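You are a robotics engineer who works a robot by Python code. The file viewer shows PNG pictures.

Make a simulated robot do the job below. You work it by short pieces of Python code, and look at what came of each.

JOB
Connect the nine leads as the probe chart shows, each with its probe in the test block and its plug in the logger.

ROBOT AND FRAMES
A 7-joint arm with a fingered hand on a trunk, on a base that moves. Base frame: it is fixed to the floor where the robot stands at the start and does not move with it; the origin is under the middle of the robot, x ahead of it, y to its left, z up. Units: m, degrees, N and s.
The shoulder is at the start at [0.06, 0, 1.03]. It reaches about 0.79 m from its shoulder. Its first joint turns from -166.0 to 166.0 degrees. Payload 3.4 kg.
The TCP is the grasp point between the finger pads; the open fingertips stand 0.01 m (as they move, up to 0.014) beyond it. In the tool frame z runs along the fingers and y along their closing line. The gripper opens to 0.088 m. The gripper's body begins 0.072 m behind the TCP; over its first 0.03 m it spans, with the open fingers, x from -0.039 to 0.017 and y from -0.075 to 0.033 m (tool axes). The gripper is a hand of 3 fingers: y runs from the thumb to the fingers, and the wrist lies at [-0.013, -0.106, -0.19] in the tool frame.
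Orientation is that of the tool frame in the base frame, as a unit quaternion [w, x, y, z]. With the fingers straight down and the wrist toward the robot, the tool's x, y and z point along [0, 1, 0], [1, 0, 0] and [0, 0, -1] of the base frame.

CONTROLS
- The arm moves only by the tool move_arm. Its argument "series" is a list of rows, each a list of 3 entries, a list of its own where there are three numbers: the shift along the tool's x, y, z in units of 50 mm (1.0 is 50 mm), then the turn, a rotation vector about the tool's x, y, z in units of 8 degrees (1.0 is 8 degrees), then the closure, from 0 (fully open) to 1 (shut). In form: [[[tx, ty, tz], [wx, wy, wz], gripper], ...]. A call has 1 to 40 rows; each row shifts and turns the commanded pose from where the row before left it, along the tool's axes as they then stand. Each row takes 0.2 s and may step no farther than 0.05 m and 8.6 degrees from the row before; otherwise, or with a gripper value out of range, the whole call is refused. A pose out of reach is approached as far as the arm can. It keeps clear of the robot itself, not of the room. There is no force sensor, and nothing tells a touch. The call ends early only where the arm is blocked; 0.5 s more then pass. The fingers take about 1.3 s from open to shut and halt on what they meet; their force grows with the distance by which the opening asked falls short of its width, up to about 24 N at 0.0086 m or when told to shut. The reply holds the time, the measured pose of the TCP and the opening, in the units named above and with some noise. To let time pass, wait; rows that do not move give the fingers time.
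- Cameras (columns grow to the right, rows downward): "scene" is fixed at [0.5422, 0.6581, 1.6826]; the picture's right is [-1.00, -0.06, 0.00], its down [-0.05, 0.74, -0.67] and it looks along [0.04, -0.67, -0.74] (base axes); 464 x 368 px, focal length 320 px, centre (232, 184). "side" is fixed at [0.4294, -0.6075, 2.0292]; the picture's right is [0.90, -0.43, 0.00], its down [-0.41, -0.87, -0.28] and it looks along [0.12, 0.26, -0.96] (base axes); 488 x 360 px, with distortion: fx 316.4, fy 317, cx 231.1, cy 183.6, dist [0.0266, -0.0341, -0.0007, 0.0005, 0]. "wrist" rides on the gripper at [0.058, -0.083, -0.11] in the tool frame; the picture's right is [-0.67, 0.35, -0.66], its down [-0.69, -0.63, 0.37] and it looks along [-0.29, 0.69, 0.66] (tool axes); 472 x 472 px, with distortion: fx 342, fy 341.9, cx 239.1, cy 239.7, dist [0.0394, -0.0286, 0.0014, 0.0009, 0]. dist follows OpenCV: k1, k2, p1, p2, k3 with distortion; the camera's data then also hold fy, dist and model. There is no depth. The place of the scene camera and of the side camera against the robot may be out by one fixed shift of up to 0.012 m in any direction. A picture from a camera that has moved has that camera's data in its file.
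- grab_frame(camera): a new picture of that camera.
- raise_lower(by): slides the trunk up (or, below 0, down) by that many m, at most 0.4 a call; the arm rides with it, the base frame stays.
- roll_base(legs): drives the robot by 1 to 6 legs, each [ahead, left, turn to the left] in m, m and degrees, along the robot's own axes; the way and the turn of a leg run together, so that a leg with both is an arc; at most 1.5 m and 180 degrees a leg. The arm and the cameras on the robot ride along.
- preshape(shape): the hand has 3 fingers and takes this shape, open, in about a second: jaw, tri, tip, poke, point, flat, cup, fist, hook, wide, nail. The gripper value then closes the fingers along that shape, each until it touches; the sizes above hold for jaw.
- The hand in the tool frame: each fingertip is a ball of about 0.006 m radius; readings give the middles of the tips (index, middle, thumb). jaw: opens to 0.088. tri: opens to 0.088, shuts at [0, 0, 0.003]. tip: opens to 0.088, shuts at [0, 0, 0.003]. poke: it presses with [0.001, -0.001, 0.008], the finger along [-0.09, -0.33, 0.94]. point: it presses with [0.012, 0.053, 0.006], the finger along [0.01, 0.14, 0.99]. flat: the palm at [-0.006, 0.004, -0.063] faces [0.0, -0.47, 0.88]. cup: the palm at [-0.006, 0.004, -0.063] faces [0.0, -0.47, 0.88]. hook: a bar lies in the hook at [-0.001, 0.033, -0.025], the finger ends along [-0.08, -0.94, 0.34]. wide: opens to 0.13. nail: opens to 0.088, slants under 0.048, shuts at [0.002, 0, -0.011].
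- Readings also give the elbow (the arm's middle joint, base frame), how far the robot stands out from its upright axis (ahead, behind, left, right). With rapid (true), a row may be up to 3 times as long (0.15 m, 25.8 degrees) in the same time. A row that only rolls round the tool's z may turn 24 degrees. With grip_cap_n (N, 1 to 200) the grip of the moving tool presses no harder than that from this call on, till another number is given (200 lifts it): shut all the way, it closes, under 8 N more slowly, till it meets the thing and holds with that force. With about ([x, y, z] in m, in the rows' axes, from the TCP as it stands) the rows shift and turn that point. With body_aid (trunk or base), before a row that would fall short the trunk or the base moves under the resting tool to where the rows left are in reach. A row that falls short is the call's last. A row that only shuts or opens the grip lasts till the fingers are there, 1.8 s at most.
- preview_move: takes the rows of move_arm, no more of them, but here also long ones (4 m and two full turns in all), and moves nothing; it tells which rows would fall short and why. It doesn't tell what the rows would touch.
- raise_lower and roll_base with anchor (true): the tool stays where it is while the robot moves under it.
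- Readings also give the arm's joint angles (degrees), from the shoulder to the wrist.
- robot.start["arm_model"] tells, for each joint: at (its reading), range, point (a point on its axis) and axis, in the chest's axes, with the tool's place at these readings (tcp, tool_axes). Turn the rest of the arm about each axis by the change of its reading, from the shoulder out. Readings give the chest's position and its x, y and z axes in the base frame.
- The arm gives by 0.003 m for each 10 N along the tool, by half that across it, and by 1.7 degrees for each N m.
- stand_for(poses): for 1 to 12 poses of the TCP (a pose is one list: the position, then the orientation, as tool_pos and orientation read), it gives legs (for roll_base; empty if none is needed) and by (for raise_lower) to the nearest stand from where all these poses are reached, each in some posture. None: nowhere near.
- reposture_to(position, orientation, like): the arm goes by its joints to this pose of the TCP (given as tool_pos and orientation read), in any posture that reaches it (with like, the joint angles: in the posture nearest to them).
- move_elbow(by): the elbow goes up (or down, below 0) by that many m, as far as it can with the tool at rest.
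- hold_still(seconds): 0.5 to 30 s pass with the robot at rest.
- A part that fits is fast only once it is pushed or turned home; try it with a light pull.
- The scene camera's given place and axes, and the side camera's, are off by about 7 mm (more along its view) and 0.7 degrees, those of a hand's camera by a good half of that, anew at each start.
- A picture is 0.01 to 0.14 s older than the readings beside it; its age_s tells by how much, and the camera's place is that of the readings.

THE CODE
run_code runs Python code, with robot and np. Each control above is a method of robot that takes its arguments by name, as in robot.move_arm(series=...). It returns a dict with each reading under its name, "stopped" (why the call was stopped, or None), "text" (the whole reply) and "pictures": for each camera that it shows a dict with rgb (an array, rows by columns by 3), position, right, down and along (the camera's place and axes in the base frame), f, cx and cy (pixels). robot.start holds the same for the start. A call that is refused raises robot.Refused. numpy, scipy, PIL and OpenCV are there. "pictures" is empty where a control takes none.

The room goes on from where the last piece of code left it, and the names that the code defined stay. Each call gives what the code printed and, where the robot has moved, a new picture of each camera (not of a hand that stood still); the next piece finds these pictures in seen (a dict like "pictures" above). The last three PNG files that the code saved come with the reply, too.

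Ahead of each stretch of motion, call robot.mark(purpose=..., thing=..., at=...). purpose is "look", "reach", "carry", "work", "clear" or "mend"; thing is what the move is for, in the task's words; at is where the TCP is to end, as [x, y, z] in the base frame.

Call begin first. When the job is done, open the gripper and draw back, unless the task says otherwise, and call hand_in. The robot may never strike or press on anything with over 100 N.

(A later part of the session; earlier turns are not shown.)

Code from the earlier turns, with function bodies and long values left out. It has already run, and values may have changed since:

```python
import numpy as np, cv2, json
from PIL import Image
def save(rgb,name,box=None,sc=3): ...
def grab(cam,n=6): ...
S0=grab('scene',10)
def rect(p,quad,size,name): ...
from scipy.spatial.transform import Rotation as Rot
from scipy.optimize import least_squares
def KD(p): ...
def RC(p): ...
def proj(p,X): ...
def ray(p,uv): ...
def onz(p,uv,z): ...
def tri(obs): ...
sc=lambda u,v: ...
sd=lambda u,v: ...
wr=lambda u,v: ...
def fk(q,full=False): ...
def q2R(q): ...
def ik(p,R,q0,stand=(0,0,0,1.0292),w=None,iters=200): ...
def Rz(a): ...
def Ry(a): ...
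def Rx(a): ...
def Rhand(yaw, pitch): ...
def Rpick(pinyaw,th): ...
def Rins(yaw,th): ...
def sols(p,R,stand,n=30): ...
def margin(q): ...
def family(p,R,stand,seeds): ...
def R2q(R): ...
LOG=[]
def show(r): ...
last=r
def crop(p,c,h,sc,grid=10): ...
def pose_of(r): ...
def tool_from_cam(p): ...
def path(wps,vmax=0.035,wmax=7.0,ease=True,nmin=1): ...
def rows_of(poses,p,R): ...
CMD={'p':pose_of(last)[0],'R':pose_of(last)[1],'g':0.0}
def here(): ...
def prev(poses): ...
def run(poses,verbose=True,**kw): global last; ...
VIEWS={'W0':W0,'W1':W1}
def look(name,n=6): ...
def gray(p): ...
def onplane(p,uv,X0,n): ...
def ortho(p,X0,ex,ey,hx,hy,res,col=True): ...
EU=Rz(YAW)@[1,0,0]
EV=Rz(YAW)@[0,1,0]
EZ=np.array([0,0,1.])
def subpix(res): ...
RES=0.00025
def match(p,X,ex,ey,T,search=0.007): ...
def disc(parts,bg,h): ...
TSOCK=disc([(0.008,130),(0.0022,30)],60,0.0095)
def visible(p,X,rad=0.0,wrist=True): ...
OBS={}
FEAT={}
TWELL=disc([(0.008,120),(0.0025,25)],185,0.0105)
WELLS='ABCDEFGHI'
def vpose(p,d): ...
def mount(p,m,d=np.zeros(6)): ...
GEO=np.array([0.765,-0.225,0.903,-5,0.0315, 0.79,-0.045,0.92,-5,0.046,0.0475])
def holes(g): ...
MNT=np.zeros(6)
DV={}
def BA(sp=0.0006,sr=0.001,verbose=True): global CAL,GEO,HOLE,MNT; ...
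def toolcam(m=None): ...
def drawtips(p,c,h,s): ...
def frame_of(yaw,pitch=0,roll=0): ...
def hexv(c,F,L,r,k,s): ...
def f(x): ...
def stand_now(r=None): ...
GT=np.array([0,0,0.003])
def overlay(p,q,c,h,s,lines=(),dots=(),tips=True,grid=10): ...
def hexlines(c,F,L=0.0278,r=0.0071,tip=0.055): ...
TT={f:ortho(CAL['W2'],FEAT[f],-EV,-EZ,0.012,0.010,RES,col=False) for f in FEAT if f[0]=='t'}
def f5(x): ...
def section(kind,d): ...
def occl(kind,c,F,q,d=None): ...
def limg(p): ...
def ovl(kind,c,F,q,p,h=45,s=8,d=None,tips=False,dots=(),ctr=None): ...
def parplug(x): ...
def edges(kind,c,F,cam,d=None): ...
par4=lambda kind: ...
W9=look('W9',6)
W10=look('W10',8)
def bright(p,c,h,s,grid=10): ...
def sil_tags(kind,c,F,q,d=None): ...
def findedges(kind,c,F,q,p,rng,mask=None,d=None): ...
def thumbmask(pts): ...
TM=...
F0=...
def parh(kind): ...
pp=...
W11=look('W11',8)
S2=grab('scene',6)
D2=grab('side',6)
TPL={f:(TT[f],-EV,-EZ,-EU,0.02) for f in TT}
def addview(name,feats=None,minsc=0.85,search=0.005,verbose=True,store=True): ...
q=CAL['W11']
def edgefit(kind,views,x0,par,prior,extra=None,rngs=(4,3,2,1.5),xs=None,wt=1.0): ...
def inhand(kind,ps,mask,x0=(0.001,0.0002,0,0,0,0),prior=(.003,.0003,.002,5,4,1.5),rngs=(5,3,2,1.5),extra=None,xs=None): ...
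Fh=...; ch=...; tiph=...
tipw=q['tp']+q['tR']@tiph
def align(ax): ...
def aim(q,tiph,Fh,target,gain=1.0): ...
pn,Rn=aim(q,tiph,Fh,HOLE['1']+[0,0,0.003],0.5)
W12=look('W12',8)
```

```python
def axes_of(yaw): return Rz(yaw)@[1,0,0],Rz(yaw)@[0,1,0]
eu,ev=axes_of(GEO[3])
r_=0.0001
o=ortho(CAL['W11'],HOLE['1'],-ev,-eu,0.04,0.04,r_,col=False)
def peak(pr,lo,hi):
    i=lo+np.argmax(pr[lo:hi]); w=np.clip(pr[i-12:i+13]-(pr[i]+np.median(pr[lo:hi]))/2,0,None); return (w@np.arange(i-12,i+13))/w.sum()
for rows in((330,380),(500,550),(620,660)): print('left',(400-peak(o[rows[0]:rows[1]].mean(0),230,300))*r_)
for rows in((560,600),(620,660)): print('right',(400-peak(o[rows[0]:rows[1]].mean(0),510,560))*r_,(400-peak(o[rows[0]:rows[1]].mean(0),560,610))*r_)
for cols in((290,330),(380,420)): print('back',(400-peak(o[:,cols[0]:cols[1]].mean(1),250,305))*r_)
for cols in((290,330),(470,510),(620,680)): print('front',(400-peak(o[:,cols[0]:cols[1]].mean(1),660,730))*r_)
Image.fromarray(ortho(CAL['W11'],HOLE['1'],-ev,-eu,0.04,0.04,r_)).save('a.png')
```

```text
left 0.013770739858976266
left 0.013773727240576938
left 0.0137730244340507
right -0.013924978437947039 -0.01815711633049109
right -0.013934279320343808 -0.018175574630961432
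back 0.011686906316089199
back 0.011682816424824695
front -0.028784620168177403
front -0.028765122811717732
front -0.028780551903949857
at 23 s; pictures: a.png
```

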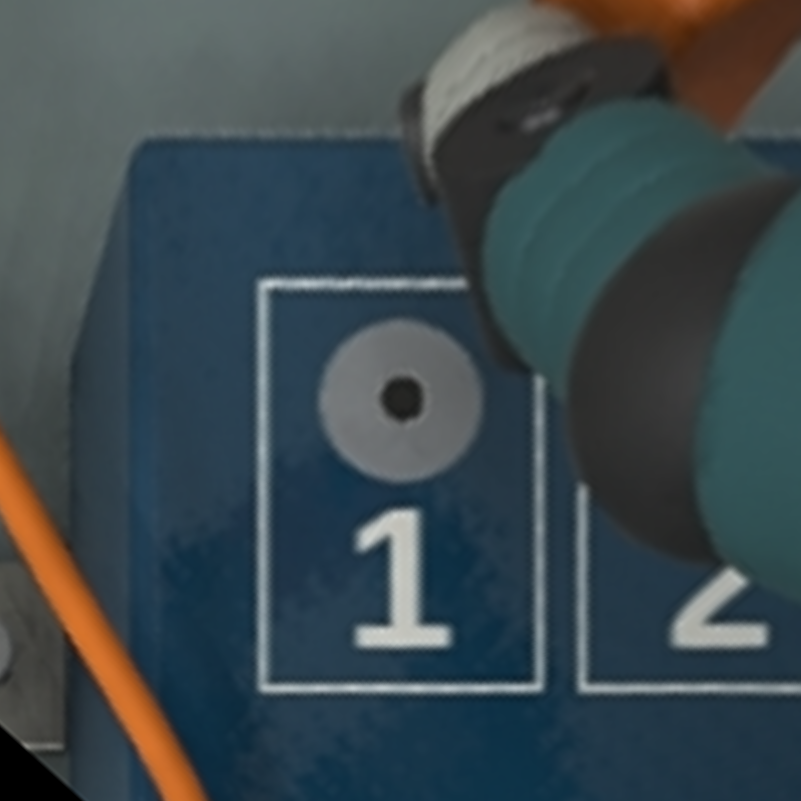

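```python
CELL={'L':dict(hw=0.01385,back=0.01169,front=-0.02878,pv=0.03193,pu=1.0,lw=0.0009),'B':None}
def corner_uv(cell,j): return [(cell['back'],cell['hw']),(cell['back'],-cell['hw']),(cell['front'],cell['hw']),(cell['front'],-cell['hw'])][j]
def holes(g):
    H={}; eu,ev=axes_of(g[3])
    for i in range(9):
        n=str(i+1); H[n]=g[:3]-ev*g[4]*i
        for j in range(4): u,v=corner_uv(CELL['L'],j); H[n+'k%d'%j]=H[n]+(eu*u+ev*v)*g[4]/CELL['L']['pv']
    eu,ev=axes_of(g[8])
    for i,w in enumerate(WELLS):
        H[w]=g[5:8]-eu*g[9]*(i//3-1)-ev*g[10]*(i%3-1)
        if CELL['B']:
            for j in range(4): u,v=corner_uv(CELL['B'],j); H[w+'k%d'%j]=H[w]+eu*u+ev*v
    return H
HOLE=holes(GEO)
def corner_T(name,h=0.004):
    n,j=name[0],int(name[2]); blk=n in WELLS; cell=CELL['B' if blk else 'L']; u0,v0=corner_uv(cell,j)
    xs=np.arange(-h,h+1e-9,RES); V,U=np.meshgrid(v0-xs,u0-xs); T=np.zeros(U.shape)
    if blk: i=WELLS.index(n); offs=[(-(k//3-i//3)*cell['pu'],-(k%3-i%3)*cell['pv']) for k in range(9)]
    else: offs=[(0,-(k+1-int(n))*cell['pv']) for k in range(9)]
    for du,dv in offs:
        dd=np.maximum(np.abs(V-dv)-cell['hw'],np.abs(U-du-(cell['back']+cell['front'])/2)-(cell['back']-cell['front'])/2)
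        T=np.maximum(T,np.clip((cell['lw']/2-np.abs(dd))/RES+.5,0,1))
    T=cv2.GaussianBlur(T.astype(np.float32),(0,0),1.3)
    return (1-T if blk else T)*100
def tpl(f_):
    if f_ in TPL: return (FEAT[f_],)+TPL[f_]
    if len(f_)==3: return HOLE[f_],corner_T(f_),-EV,-EU,EZ,0.006
    return HOLE[f_],(TWELL if f_ in WELLS else TSOCK),-EV,-EU,EZ,0.012
def getobs(q,minsc=0.85,search=0.004,maxd=0.45):
    out={}
    for f_ in list(TPL)+list(HOLE):
        X=FEAT[f_] if f_ in TPL else HOLE[f_]; d=q['position']-X; dist=np.linalg.norm(d)
        iscorner=f_ in HOLE and len(f_)==3
        if (iscorner and dist>0.27) or dist>maxd+(0.2 if f_ in TPL else 0) or not visible(q,X,0.004): continue
        X,T,ex,ey,nr,rad=tpl(f_)
        if d@nr/dist<0.25 or not visible(q,X,rad): continue
        uv,s_,Xm=match(q,X,ex,ey,T,search)
        if s_>(0.78 if iscorner else minsc): out[f_]=(uv,0.3 if s_>0.88 else 0.6)
    return out
def reg(name,store=True,verbose=True):
    p=VIEWS[name]; d=np.zeros(6); o={}
    for search in(0.005,0.002):
        o=getobs(mount(p,MNT,d),search=search)
        if not o: break
        X=np.array([FEAT[f_] if f_ in TPL else HOLE[f_] for f_ in o]); U=np.array([v[0] for v in o.values()]); sg=np.array([v[1] for v in o.values()])[:,None]
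        def res(d):
            e=(proj(mount(p,MNT,d),X)-U)/sg; return np.r_[(np.sign(e)*1.5*np.sqrt(np.log1p((e/1.5)**2))).ravel(),d[:3]/0.0012,d[3:]/0.0017]
        d=least_squares(lambda d:np.r_[((proj(mount(p,MNT,d),X)-U)/sg).ravel(),d[:3]/0.0012,d[3:]/0.0017],d,x_scale=0.001,loss='soft_l1').x
        r=least_squares(res,d,x_scale=0.001); d=r.x
    q=mount(p,MNT,d); CAL[name]=q; DV[name]=d
    if o:
        e=np.linalg.norm(proj(q,X)-U,axis=1); sd=np.sqrt(np.diag(np.linalg.inv(r.jac.T@r.jac)))
        if store:
            for (f_,v),ei in zip(o.items(),e):
                if ei<0.8: OBS[name,f_]=v
        if verbose: print(name,'reg',len(o),'feats',{f_:round(float(ei),2) for f_,ei in zip(o,e) if ei>0.45 or len(o)<9},'d',(d[:3]*1000).round(1),np.degrees(d[3:]).round(2),'sd',(sd[:3]*1000).round(1),'tp-cmd',((q['tp']-p['cmd'][0])*1000).round(1))
    elif verbose: print(name,'no features; tp-cmd',((q['tp']-p['cmd'][0])*1000).round(1))
    return q
reg('W11'); reg('W12'); BA(sp=0.001,sr=0.0015,verbose=False); q=reg('W12')
for ps in([W12],[W10,W11,W12]): xh,ch,Fh,tiph=inhand('plug',ps,TM)
tipw=q['tp']+q['tR']@tiph; print('tip-hole',(tipw-HOLE['1'])*1000,'axis',q['tR']@Fh[:,0])
```

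```text
W11 reg 9 feats {} d [0.5 0.4 0.9] [-0.03 -0.05  0.03] sd [0.1 0.1 0.3] tp-cmd [ 2.  -1.3  0.1]
W12 reg 6 feats {'c0': 0.19, '1k0': 0.09, '1k2': 0.06, '1k3': 0.05, '8': 0.11, '9': 0.08} d [-0.6 -0.9  0.3] [ 0.03 -0.09  0.  ] sd [0.1 0.1 0.3] tp-cmd [ 2.1 -1.1  1.1]
GEO [ 0.7649 -0.2266  0.9084 -5.3105  0.0319  0.7876 -0.0465  0.9286 -5.2999  0.046   0.0478] 
 sd [0.0009 0.0009 0.0009 0.1182 0.0001 0.0015 0.0012 0.0012 0.2297 0.0003 0.0003] 
MNT [-0.9453 -4.9305 -8.4563] [0.1243 0.064  0.101 ] sd [0.5416 0.9206 0.9601] [0.0798 0.0851 0.0908] cost 16.138117807033378 352
W12 reg 6 feats {'c0': 0.09, '1k0': 0.08, '1k2': 0.07, '1k3': 0.06, '8': 0.08, '9': 0.04} d [-0.4 -0.6  0.2] [ 0.03 -0.05 -0.  ] sd [0.1 0.1 0.3] tp-cmd [ 2.2 -0.7  1. ]
in hand mm/deg [-0.5  0.3  0.2] [-3.9 -3.2 -0.5] sd [0.5 0.3 0.2] [1.1 1.  1.3] res 0.18 43 tip(F0,mm) [27.5  0.1  1.7]
in hand mm/deg [-0.4  0.3 -0. ] [-3.8 -2.  -0.5] sd [0.5 0.3 0.2] [1.1 1.1 1.3] res 0.18 124 tip(F0,mm) [27.5  0.   0.9]
tip-hole [-0.1953 -0.0353  3.7425] axis [-0.0263 -0.0086 -0.9996]
at 23 s; pictures: none, as the robot has not moved
```

```python
robot.mark(purpose='work',thing='plug of the orange lead into logger socket 1',at=(CMD['p']+[0,0,-0.02]).round(3).tolist())
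p0=CMD['p']+[0.0004,0.0001,0]; R0=CMD['R']
run([(p0+[0,0,-0.003],R0,1),(p0+[0,0,-0.006],R0,1),(p0+[0,0,-0.009],R0,1)])
def status(name,kind,hole,mask,xs=None,**kw):
    p=look(name,8); q=reg(name); x,c,F,tip=inhand(kind,[p],mask,xs=xs,**kw)
    tw=q['tp']+q['tR']@tip; print('tips',last['fingertips'],'\n tip-hole mm',((tw-HOLE[hole])*1000).round(1),'axis',(q['tR']@F[:,0]).round(3))
    return q,x,c,F,tip
q,x_,c_,F_,t_=status('W13','plug','1',TM,xh)
Image.fromarray(np.hstack([bright(W12,(218,310),55,7),bright(VIEWS['W13'],(218,310),55,7)])).save('a.png')
```

```text
[3 rows] t=24.3 stop=None pos=[ 0.761  -0.2257  0.9341] err_mm=[-0.5  0.4  2.3] err_deg=[-0.03 -0.17  0.3 ] gap=0.0066 J=[-114.3, -42.7, -124.1, 105.0, -125.4, 23.3, 158.1] cz=1.0297
W13 cam in tool [ 0.0576 -0.0813 -0.1091] rot diff [-0.01  0.22  0.07]
W13 reg 5 feats {'1k0': 0.11, '1k2': 0.13, '7': 0.02, '8': 0.07, '9': 0.08} d [0.9 0.6 0.2] [-0.   -0.01  0.08] sd [0.2 0.2 0.4] tp-cmd [ 1.  -0.8  1.6]
in hand mm/deg [-3.   0.3 -1.6] [-10.6  -5.2  -0.1] sd [0.8 0.3 0.2] [1.  1.  1.4] res 0.14 30 tip(F0,mm) [24.9  0.4  1. ]
tips [[0.0016, 0.0097, 0.0033], [-0.0072, -0.0019, -0.0509], [0.0001, -0.0088, 0.0024]] 
 tip-hole mm [-0.7 -0.3 -2. ] axis [-0.066 -0.039 -0.997]
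at 24 s; pictures: scene, wrist, side, a.png
```

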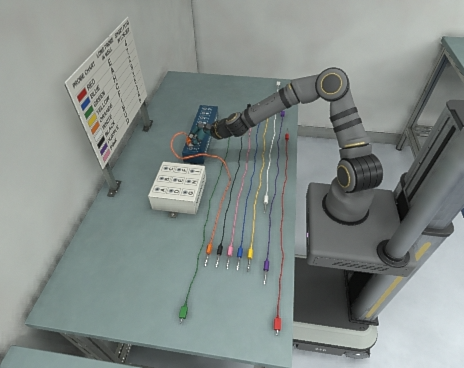

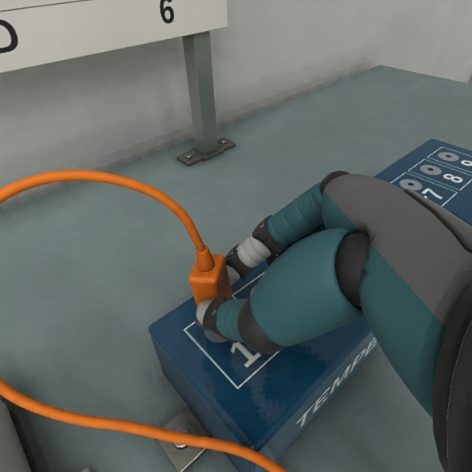

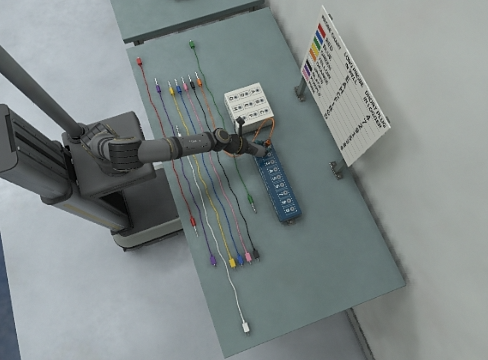

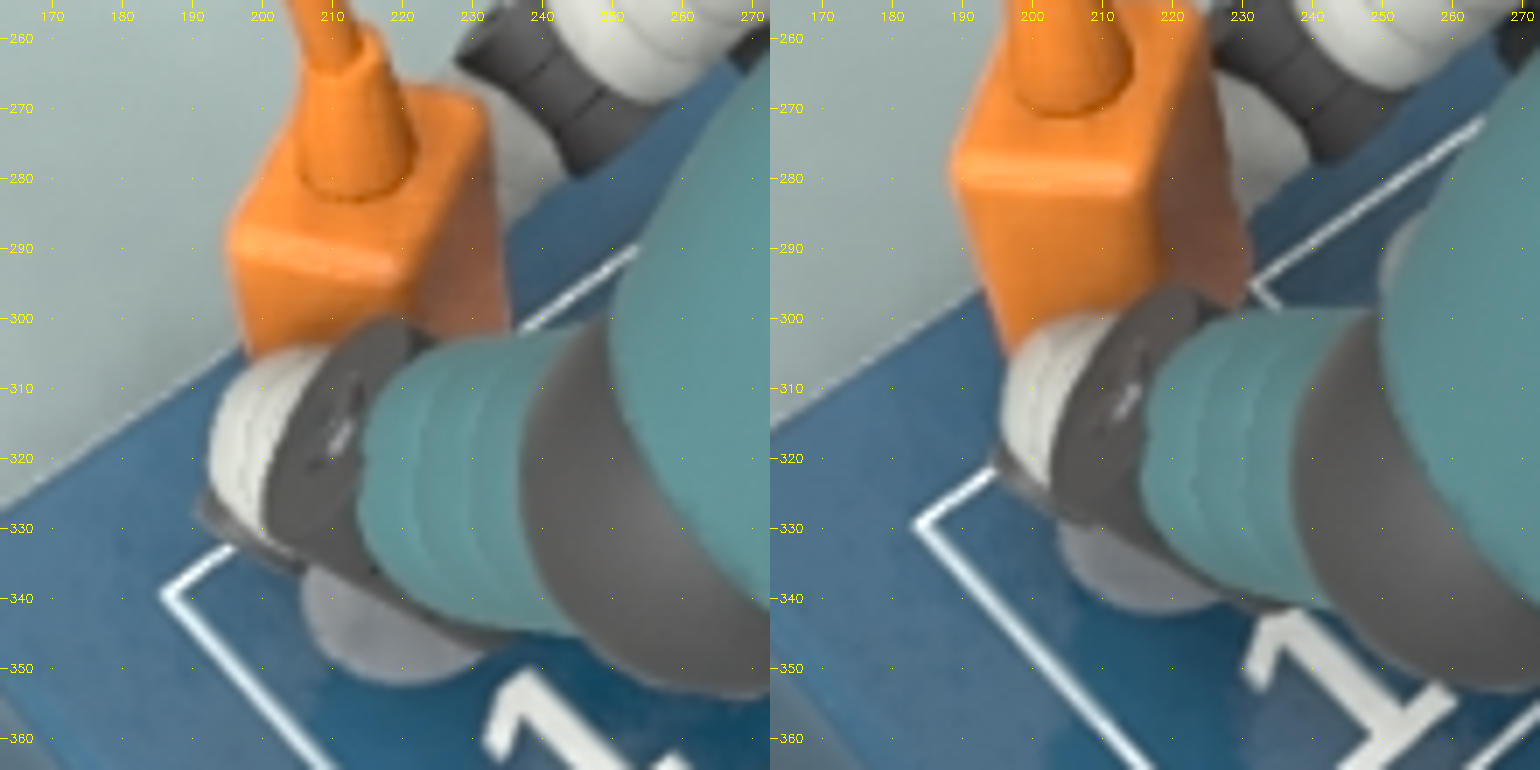

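```python
W13=VIEWS['W13']
TM2=thumbmask([(191,312),(198,301),(211,297),(220,293),(231,296),(246,295),(248,280),(300,230),(472,230),(472,472),(290,358),(232,350),(188,335)])
for pr in((.003,.0003,.002,5,4,1.5),(.006,.002,.004,15,10,6)):
    x_,c_,F_,t_=inhand('plug',[W13],TM2,xs=[-0.007,0.0,-0.002,-12,-5,0],prior=pr)
    print('tip-hole',(q['tp']+q['tR']@t_-HOLE['1'])*1000,'axis',q['tR']@F_[:,0],'tips in plug frame',[(F_.T@(t-c_)*1000).round(1) for t in W13['tips'][[0,2]]])
Image.fromarray(np.hstack([ovl('plug',c_,F_,toolcam(),W13,50,8,None,True),bright(W13,(212,298),50,8)])).save('a.png')
S2=grab('scene',10); D2=grab('side',10)
cw=q['tp']+q['tR']@c_; Fw=q['tR']@F_
Image.fromarray(np.hstack([ovl('plug',cw,Fw,CAL['S'],S2,18,20),ovl('plug',cw,Fw,CAL['D'],D2,18,20)])).save('b.png')
Image.fromarray(np.hstack([bright(S0,(277,324),14,25),bright(S0,(183,313),14,25)])).save('c.png')
```

```text
in hand mm/deg [-7.3  0.3 -2. ] [-10.4  -6.   -0.6] sd [0.4 0.3 0.2] [0.7 0.8 1.2] res 0.15 58 tip(F0,mm) [20.5  0.3  0.9]
tip-hole [-0.7998 -0.1885  2.4239] axis [-0.0818 -0.0393 -0.9959] tips in plug frame [array([6.4, 9.2, 1.7]), array([ 7. , -9.3, -0. ])]
in hand mm/deg [-6.5  0.9 -2.3] [-10.1  -6.6  -1.6] sd [1.3 1.3 0.8] [1.4 1.3 2.6] res 0.18 55 tip(F0,mm) [21.3  0.5  0.9]
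tip-hole [-0.7554 -0.3     1.6621] axis [-0.0993 -0.0279 -0.9947] tips in plug frame [array([5.5, 8.7, 1.9]), array([ 6.5, -9.8,  0.2])]
at 24 s; pictures: a.png, b.png, c.png
```

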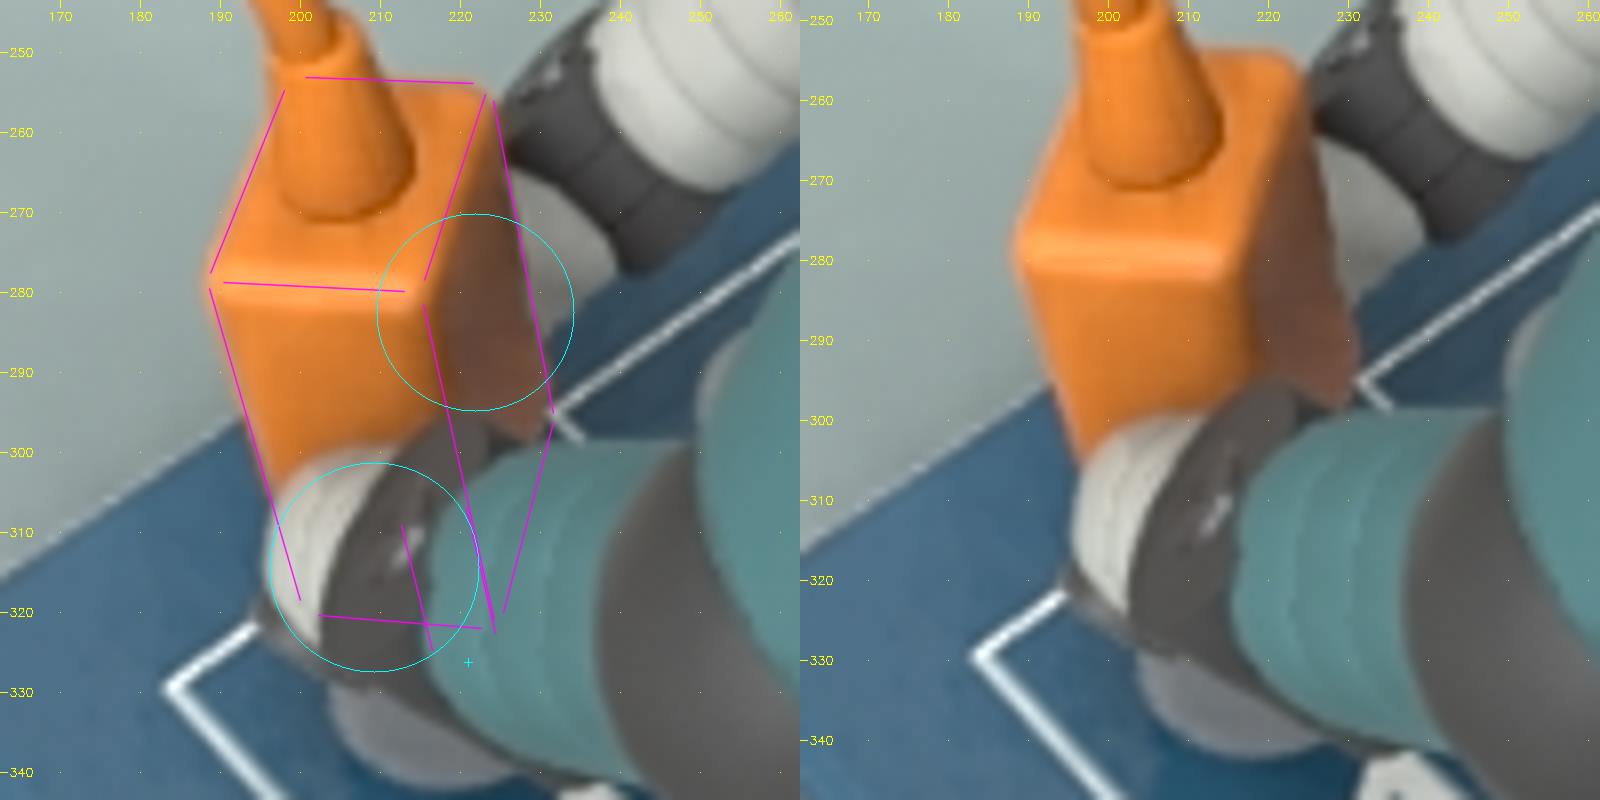

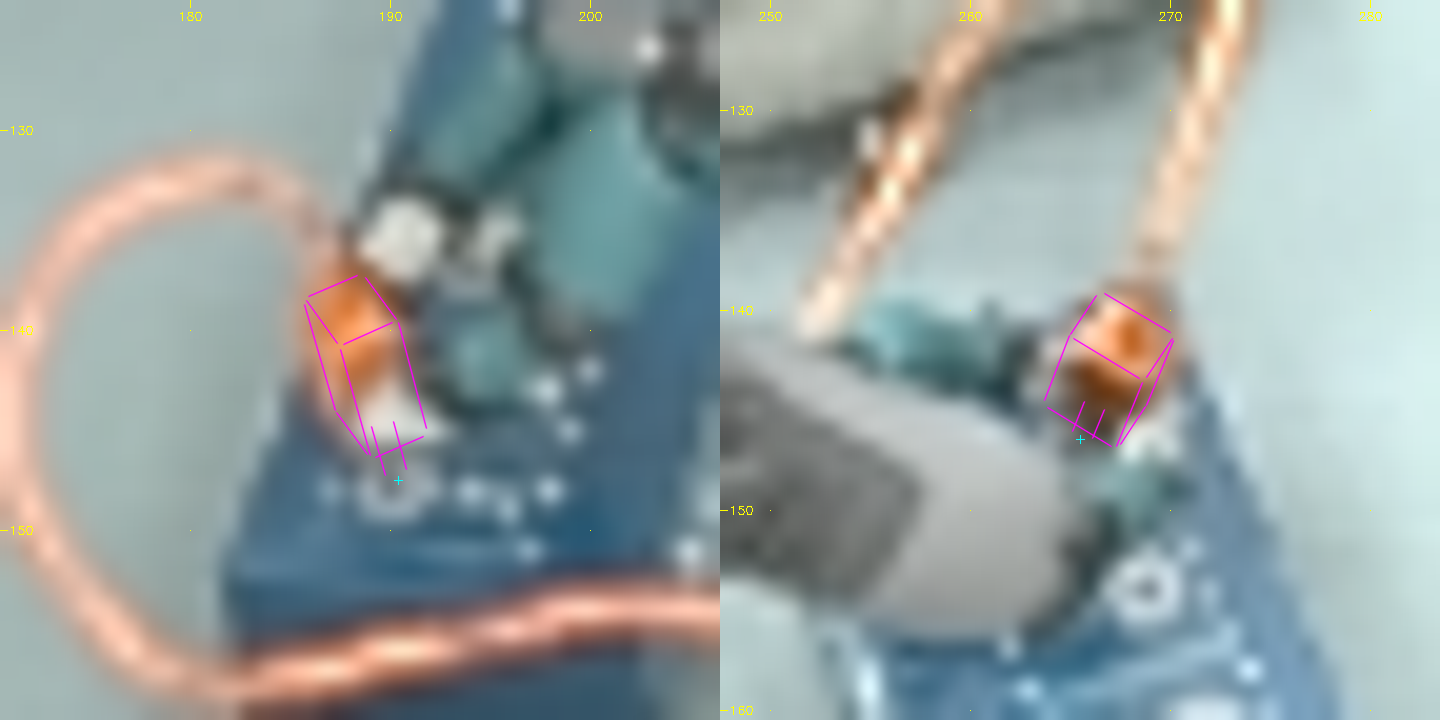

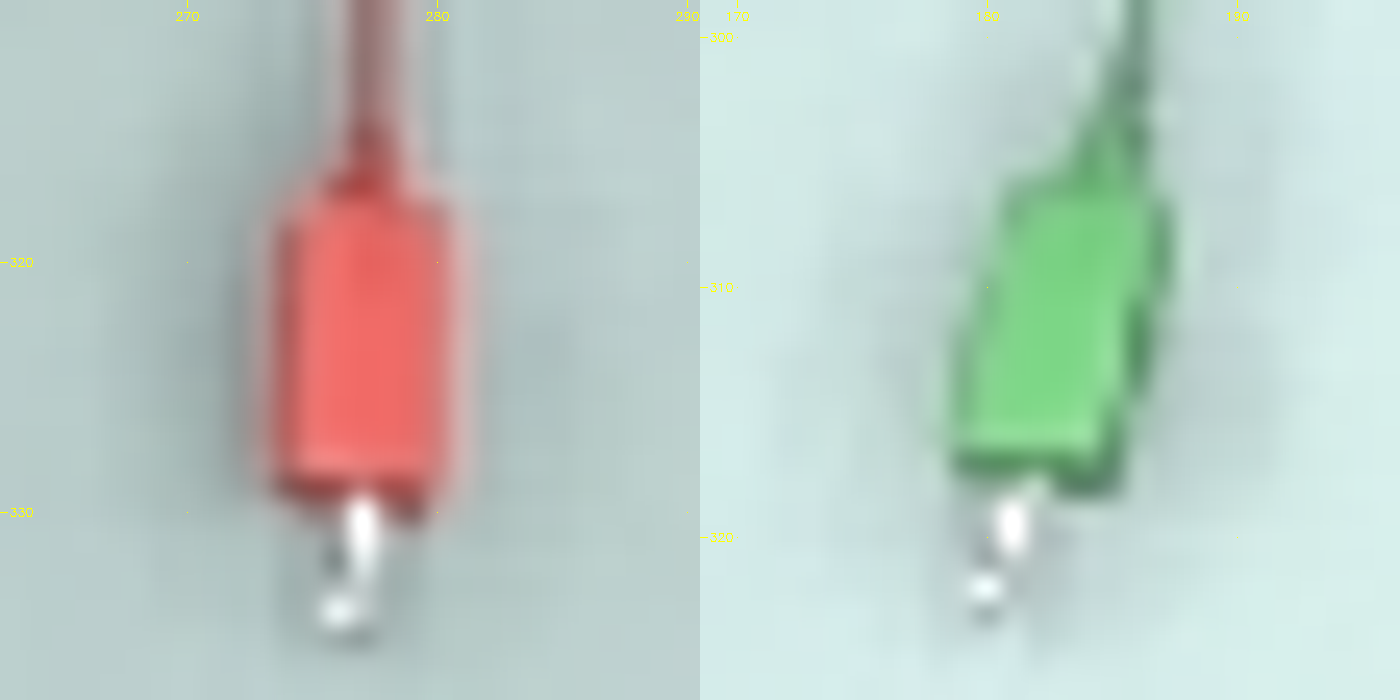

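```python
print(last['text'])
for l in LOG[-8:]: print(l[2]['time'],l[2]['finger_gap'],l[2]['fingertips'])
W13b=grab('wrist',16)
Image.fromarray(np.hstack([bright(W12,(225,290),50,8,0),bright(W13b,(225,290),50,8,0)])).save('a.png')
Image.fromarray(np.hstack([bright(S2,(193,138),18,20,0),bright(D2,(264,143),18,20,0)])).save('b.png')
```

```text
time: 24.3
tool_pos: [0.761, -0.2257, 0.9341]
orientation: [-0.073, 0.903, 0.179, 0.383]
finger_gap: 0.0066
shape: tip
fingertips: [[0.0016, 0.0097, 0.0033], [-0.0072, -0.0019, -0.0509], [0.0001, -0.0088, 0.0024]]
joint angles: [-114.3, -42.7, -124.1, 105.0, -125.4, 23.3, 158.1]
elbow: [0.3134, -0.1784, 1.2077]
joints allow a turn about the tool's z of: [120.0, -50.0]
trunk travel left (down, up): [-0.503, 0.087]
robot x, y, heading: [0.1619, -0.0047, -5.1]
stands out: [0.632, 0.273, 0.252, 0.257]
chest position: [0.1657, -0.0038, 1.0297]
chest axes: [[0.9963, -0.0857, 0.0008], [0.0857, 0.9963, -0.0002], [-0.0008, 0.0002, 1.0]]
11.3 0.0 [[0.0033, -0.0043, 0.0008], [-0.0068, -0.0024, -0.04], [-0.006, 0.0016, -0.0007]]
13.4 0.0232 [[0.0012, 0.0182, 0.0043], [-0.0074, -0.0035, -0.0402], [-0.0005, -0.0185, 0.0022]]
14.8 0.0241 [[-0.0002, 0.0174, 0.003], [-0.0074, -0.0035, -0.0402], [-0.001, -0.0186, 0.0016]]
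15.7 0.0039 [[-0.0002, 0.0144, 0.0055], [-0.0074, -0.0035, -0.0402], [-0.0014, -0.012, 0.003]]
17.0 0.0064 [[0.0013, 0.0119, 0.0041], [-0.0064, -0.0035, -0.0491], [-0.0007, -0.0117, 0.0035]]
21.9 0.007 [[0.0, 0.0121, 0.0043], [-0.0072, -0.0019, -0.0509], [-0.0007, -0.0117, 0.0035]]
23.1 0.0069 [[0.0, 0.0121, 0.0043], [-0.0072, -0.0019, -0.0509], [-0.0007, -0.0117, 0.0035]]
24.3 0.0066 [[0.0016, 0.0097, 0.0033], [-0.0072, -0.0019, -0.0509], [0.0001, -0.0088, 0.0024]]
at 24 s; pictures: a.png, b.png
```

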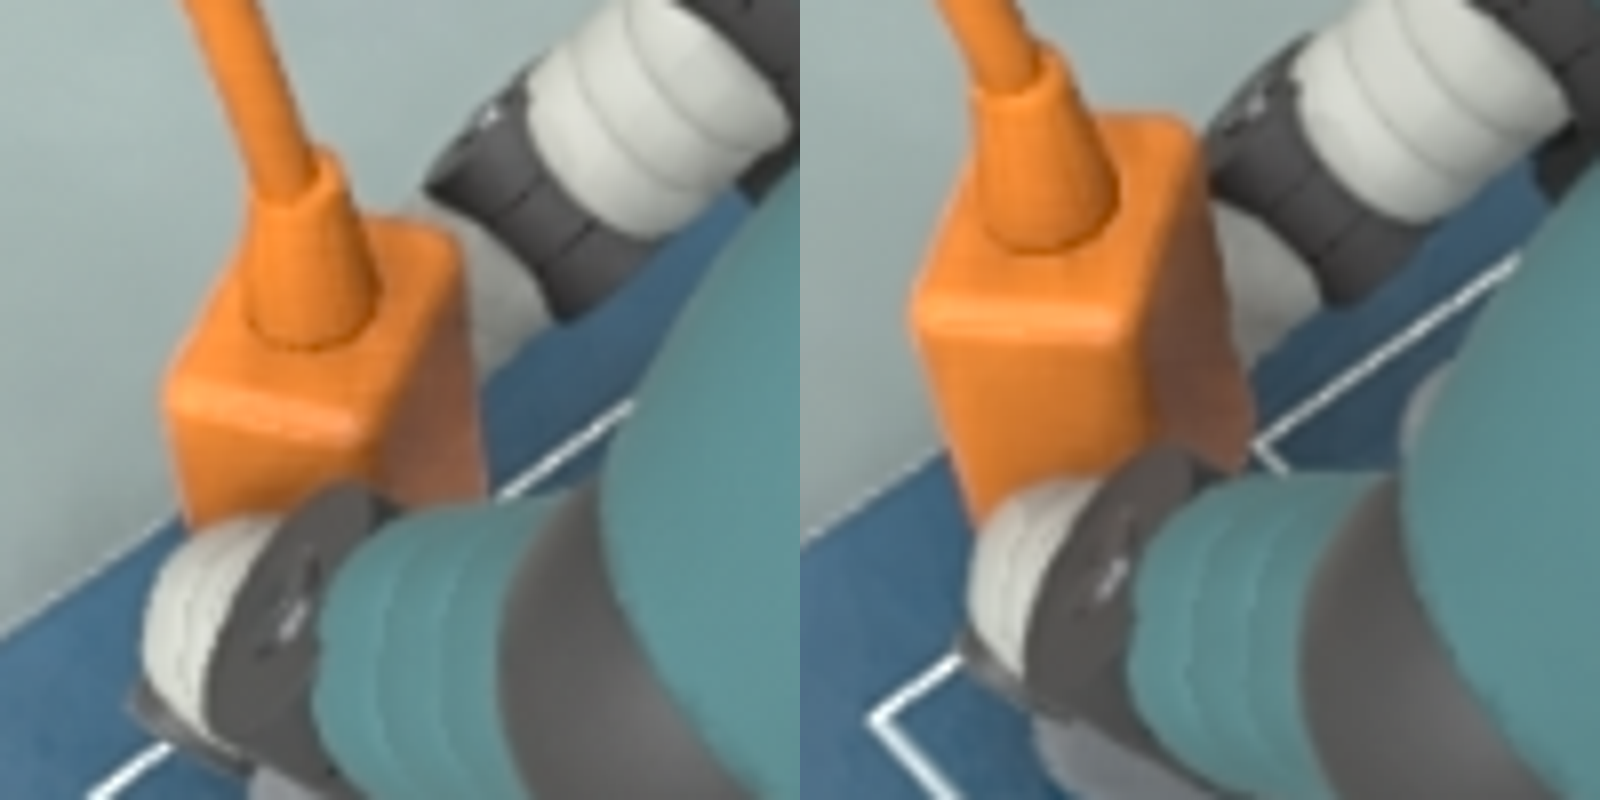

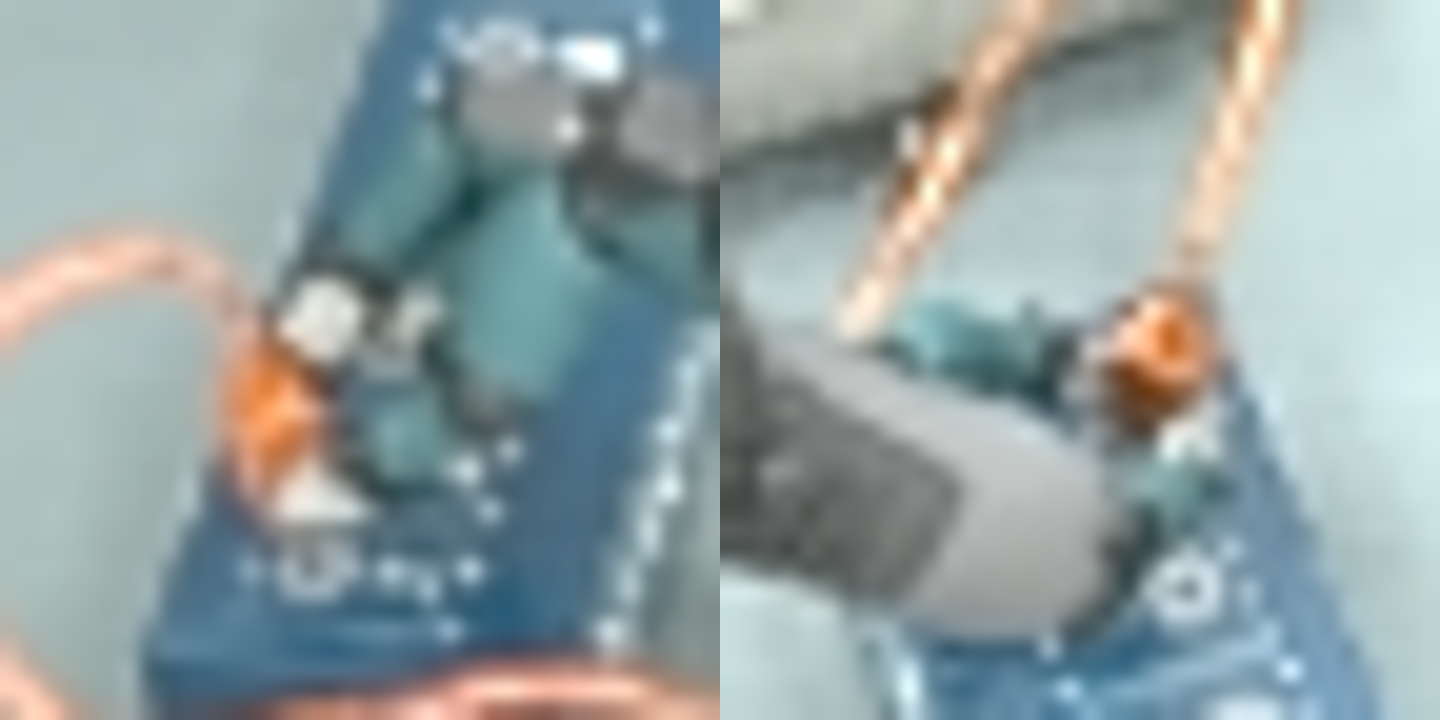

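```python
robot.mark(purpose='mend',thing='plug of the orange lead into logger socket 1',at=(CMD['p']+[0,0,0.004]).round(3).tolist())
p0=CMD['p']+[0.0,0.001,0]; R0=CMD['R']
run([(p0+[0,0,0.0025],R0,1),(p0+[0,0,0.005],R0,1)])
p=look('W14',10); q=reg('W14'); print(last['fingertips'])
for y0,pr in((0.0016,(.005,.0003,.004,15,10,2)),(0.001,(.006,.003,.004,15,10,4))):
    x_,c_,F_,t_=inhand('plug',[p],TM2,x0=(0,y0,0,0,0,0),xs=[-0.004,y0,-0.002,-10,-5,0],prior=pr,rngs=(6,4,3,2,1.5))
    print('tip-hole',(q['tp']+q['tR']@t_-HOLE['1'])*1000,'axis',q['tR']@F_[:,0],'tips in plug frame',[(F_.T@(t-c_)*1000).round(1) for t in p['tips'][[0,2]]])
Image.fromarray(np.hstack([ovl('plug',c_,F_,toolcam(),p,50,8,None,True),bright(p,(212,298),50,8)])).save('a.png')
```

```text
[2 rows] t=25.4 stop=None pos=[ 0.7609 -0.2254  0.9361] err_mm=[-0.6 -0.3 -0.7] err_deg=[-0.02 -0.01  0.18] gap=0.0066 J=[-112.6, -43.9, -121.5, 105.1, -123.4, 24.7, 154.8] cz=1.0293
W14 cam in tool [ 0.0575 -0.0818 -0.1087] rot diff [-0.14  0.04  0.09]
W14 reg 5 feats {'1k0': 0.09, '1k2': 0.07, '7': 0.17, '8': 0.09, '9': 0.15} d [ 0.8 -0.4  1.2] [-0.05 -0.    0.04] sd [0.2 0.1 0.4] tp-cmd [ 0.9 -1.4 -1. ]
[[-0.0007, 0.0111, 0.0037], [-0.0072, -0.0019, -0.0509], [0.0006, -0.0105, 0.0015]]
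in hand mm/deg [-6.2  1.7 -2.6] [-2.5 -3.8 -2.1] sd [0.5 0.3 0.2] [0.9 1.  1.5] res 0.18 64 tip(F0,mm) [21.7  0.7 -0.7]
tip-hole [0.6764 0.5289 3.6374] axis [-0.063   0.0098 -0.998 ] tips in plug frame [array([7.1, 9.5, 2.5]), array([  5.4, -12.1,   2.3])]
in hand mm/deg [-3.2  3.9 -3.8] [ 0.5 -6.1 -5.5] sd [1.5 1.5 0.8] [2.1 1.5 2.6] res 0.18 47 tip(F0,mm) [24.5  1.2 -0.8]
tip-hole [1.0258 0.1539 0.8483] axis [-0.1214  0.0526 -0.9912] tips in plug frame [array([3.9, 7.6, 3.3]), array([  3.6, -14.1,   4.2])]
at 26 s; pictures: scene, wrist, side, a.png
```

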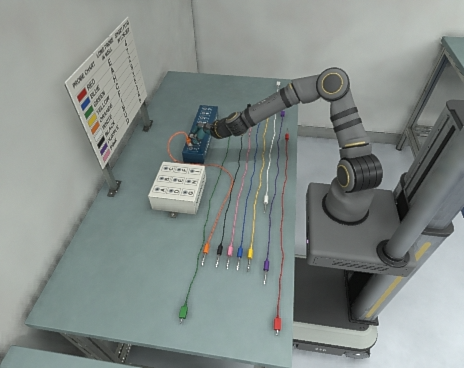

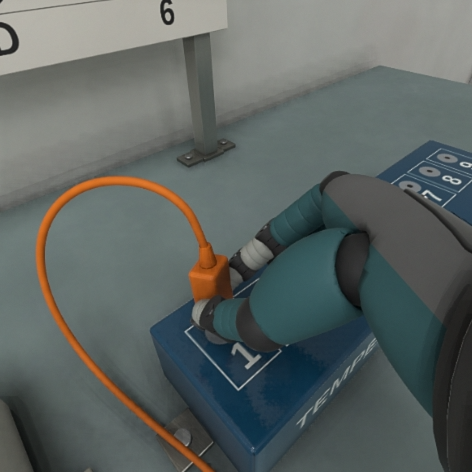

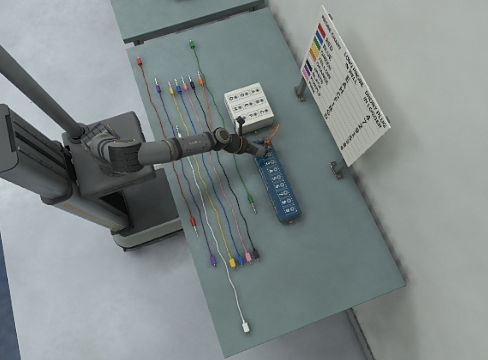

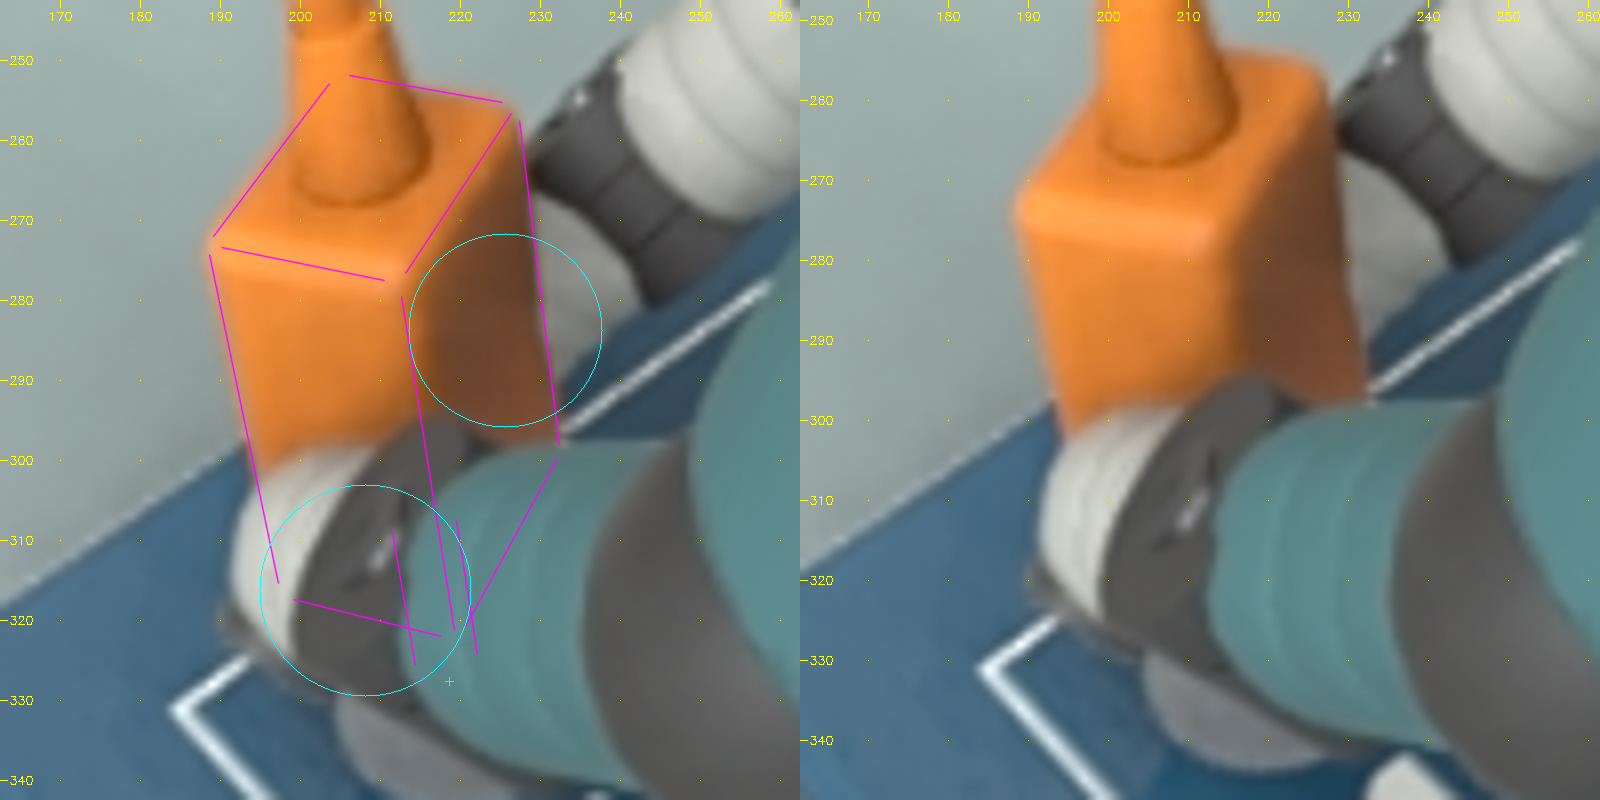

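```python
Y0=0.0017
def status(name,kind,hole,mask,xs=None,y0=None,prior=(.005,.0003,.004,15,10,2.5),img=True,extra=None):
    y0=Y0 if y0 is None else y0
    p=look(name,10); q=reg(name); x,c,F,tip=inhand(kind,[p],mask,x0=(0,y0,0,0,0,0),xs=xs,prior=prior,rngs=(6,4,3,2,1.5),extra=extra)
    tw=q['tp']+q['tR']@tip; print('tips',last['fingertips'],'\n tip-hole mm',((tw-HOLE[hole])*1000).round(1),'axis',(q['tR']@F[:,0]).round(3))
    if img:
        ctr=np.array([213,303]); h=55 if kind=='plug' else 65; s=7 if kind=='plug' else 6
        Image.fromarray(np.hstack([ovl(kind,c,F,toolcam(),p,h,s,None,True,[q['tR'].T@(HOLE[hole]-q['tp'])],ctr),bright(p,ctr,h,s,0)])).save('a.png')
    return q,x,c,F,tip
p0=CMD['p']+[-0.0009,-0.0007,0]; R0=CMD['R']
run([(p0+[0,0,-0.003],R0,1),(p0+[0,0,-0.0048],R0,1)])
q,xh,ch,Fh,tiph=status('W15','plug','1',TM2,[-0.006,Y0,-0.0026,-3,-4,-2])
```

```text
[2 rows] t=27.2 stop=None pos=[ 0.7598 -0.2267  0.9327] err_mm=[-0.8 -0.9  0.7] err_deg=[-0.02 -0.01  0.18] gap=0.0061 J=[-110.4, -46.8, -118.3, 105.2, -123.6, 26.8, 152.0] cz=1.0281
W15 cam in tool [ 0.058  -0.0812 -0.109 ] rot diff [-0.11  0.01 -0.02]
W15 reg 5 feats {'1k0': 0.09, '1k2': 0.06, '7': 0.02, '8': 0.03, '9': 0.03} d [0.9 0.8 0.8] [-0.   -0.01 -0.02] sd [0.2 0.1 0.4] tp-cmd [ 1.3 -1.4  0.7]
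in hand mm/deg [-5.6  1.8 -2.8] [-1.  -3.8 -3.4] sd [0.5 0.3 0.2] [0.9 1.  1.5] res 0.18 64 tip(F0,mm) [22.3  0.2 -1. ]
tips [[0.0005, 0.0093, 0.0042], [-0.0072, -0.0019, -0.0509], [0.0011, -0.0117, 0.0031]] 
 tip-hole mm [ 0.2  0.5 -0.1] axis [-0.072  0.031 -0.997]
at 27 s; pictures: scene, wrist, side, a.png
```

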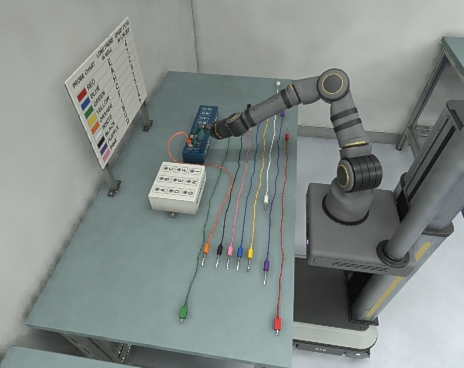

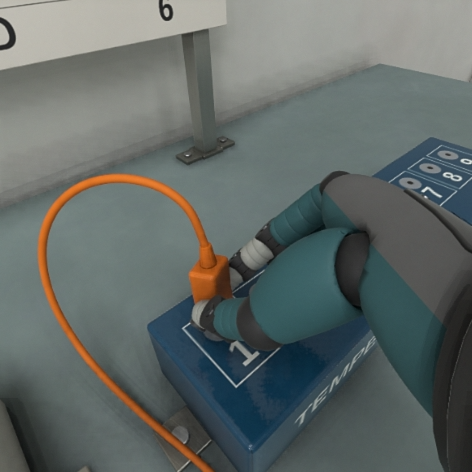

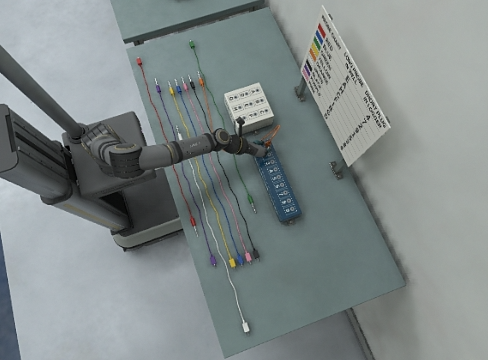

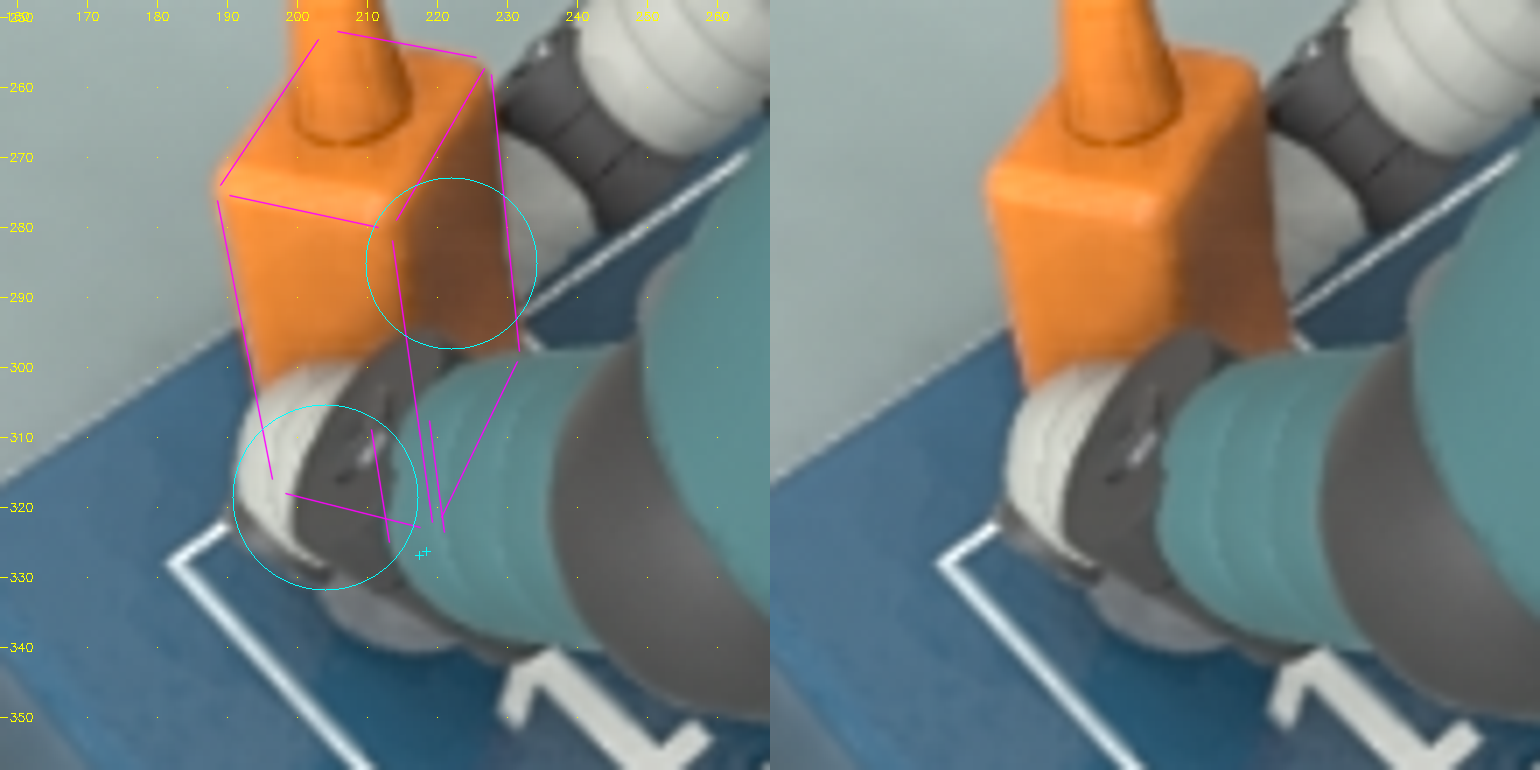

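```python
robot.mark(purpose='work',thing='plug of the orange lead into logger socket 1',at=(CMD['p']+[0,0,-0.014]).round(3).tolist())
p0=CMD['p']+[-0.0003,-0.0004,0]; R0=CMD['R']
run([(p0+[0,0,-0.0015],R0,1),(p0+[0,0,-0.0035],R0,1)])
q,x_,c_,F_,t_=status('W16','plug','1',TM2,xh)
```

```text
[2 rows] t=28.1 stop=None pos=[ 0.7594 -0.2266  0.9296] err_mm=[-0.9 -0.4  1.1] err_deg=[ 0.12 -0.14  0.24] gap=0.0053 J=[-108.6, -50.1, -115.3, 105.3, -124.7, 29.2, 149.8] cz=1.0299
W16 cam in tool [ 0.0595 -0.0818 -0.1078] rot diff [-0.06  0.04  0.06]
W16 reg 5 feats {'1k0': 0.03, '1k2': 0.04, '7': 0.01, '8': 0.03, '9': 0.11} d [-0.8  0.   1.4] [-0.07  0.01  0.  ] sd [0.2 0.2 0.4] tp-cmd [ 1.1 -0.5  1.9]
in hand mm/deg [-6.1  1.8 -2.4] [-2.8 -2.3 -2.5] sd [0.4 0.3 0.2] [0.8 0.9 1.5] res 0.14 62 tip(F0,mm) [21.9  0.6 -1.2]
tips [[0.0005, 0.0093, 0.0042], [-0.0072, -0.0019, -0.0509], [0.0013, -0.0105, 0.002]] 
 tip-hole mm [ 0.1  0.7 -1.9] axis [-0.039  0.027 -0.999]
at 29 s; pictures: scene, wrist, side, a.png
```

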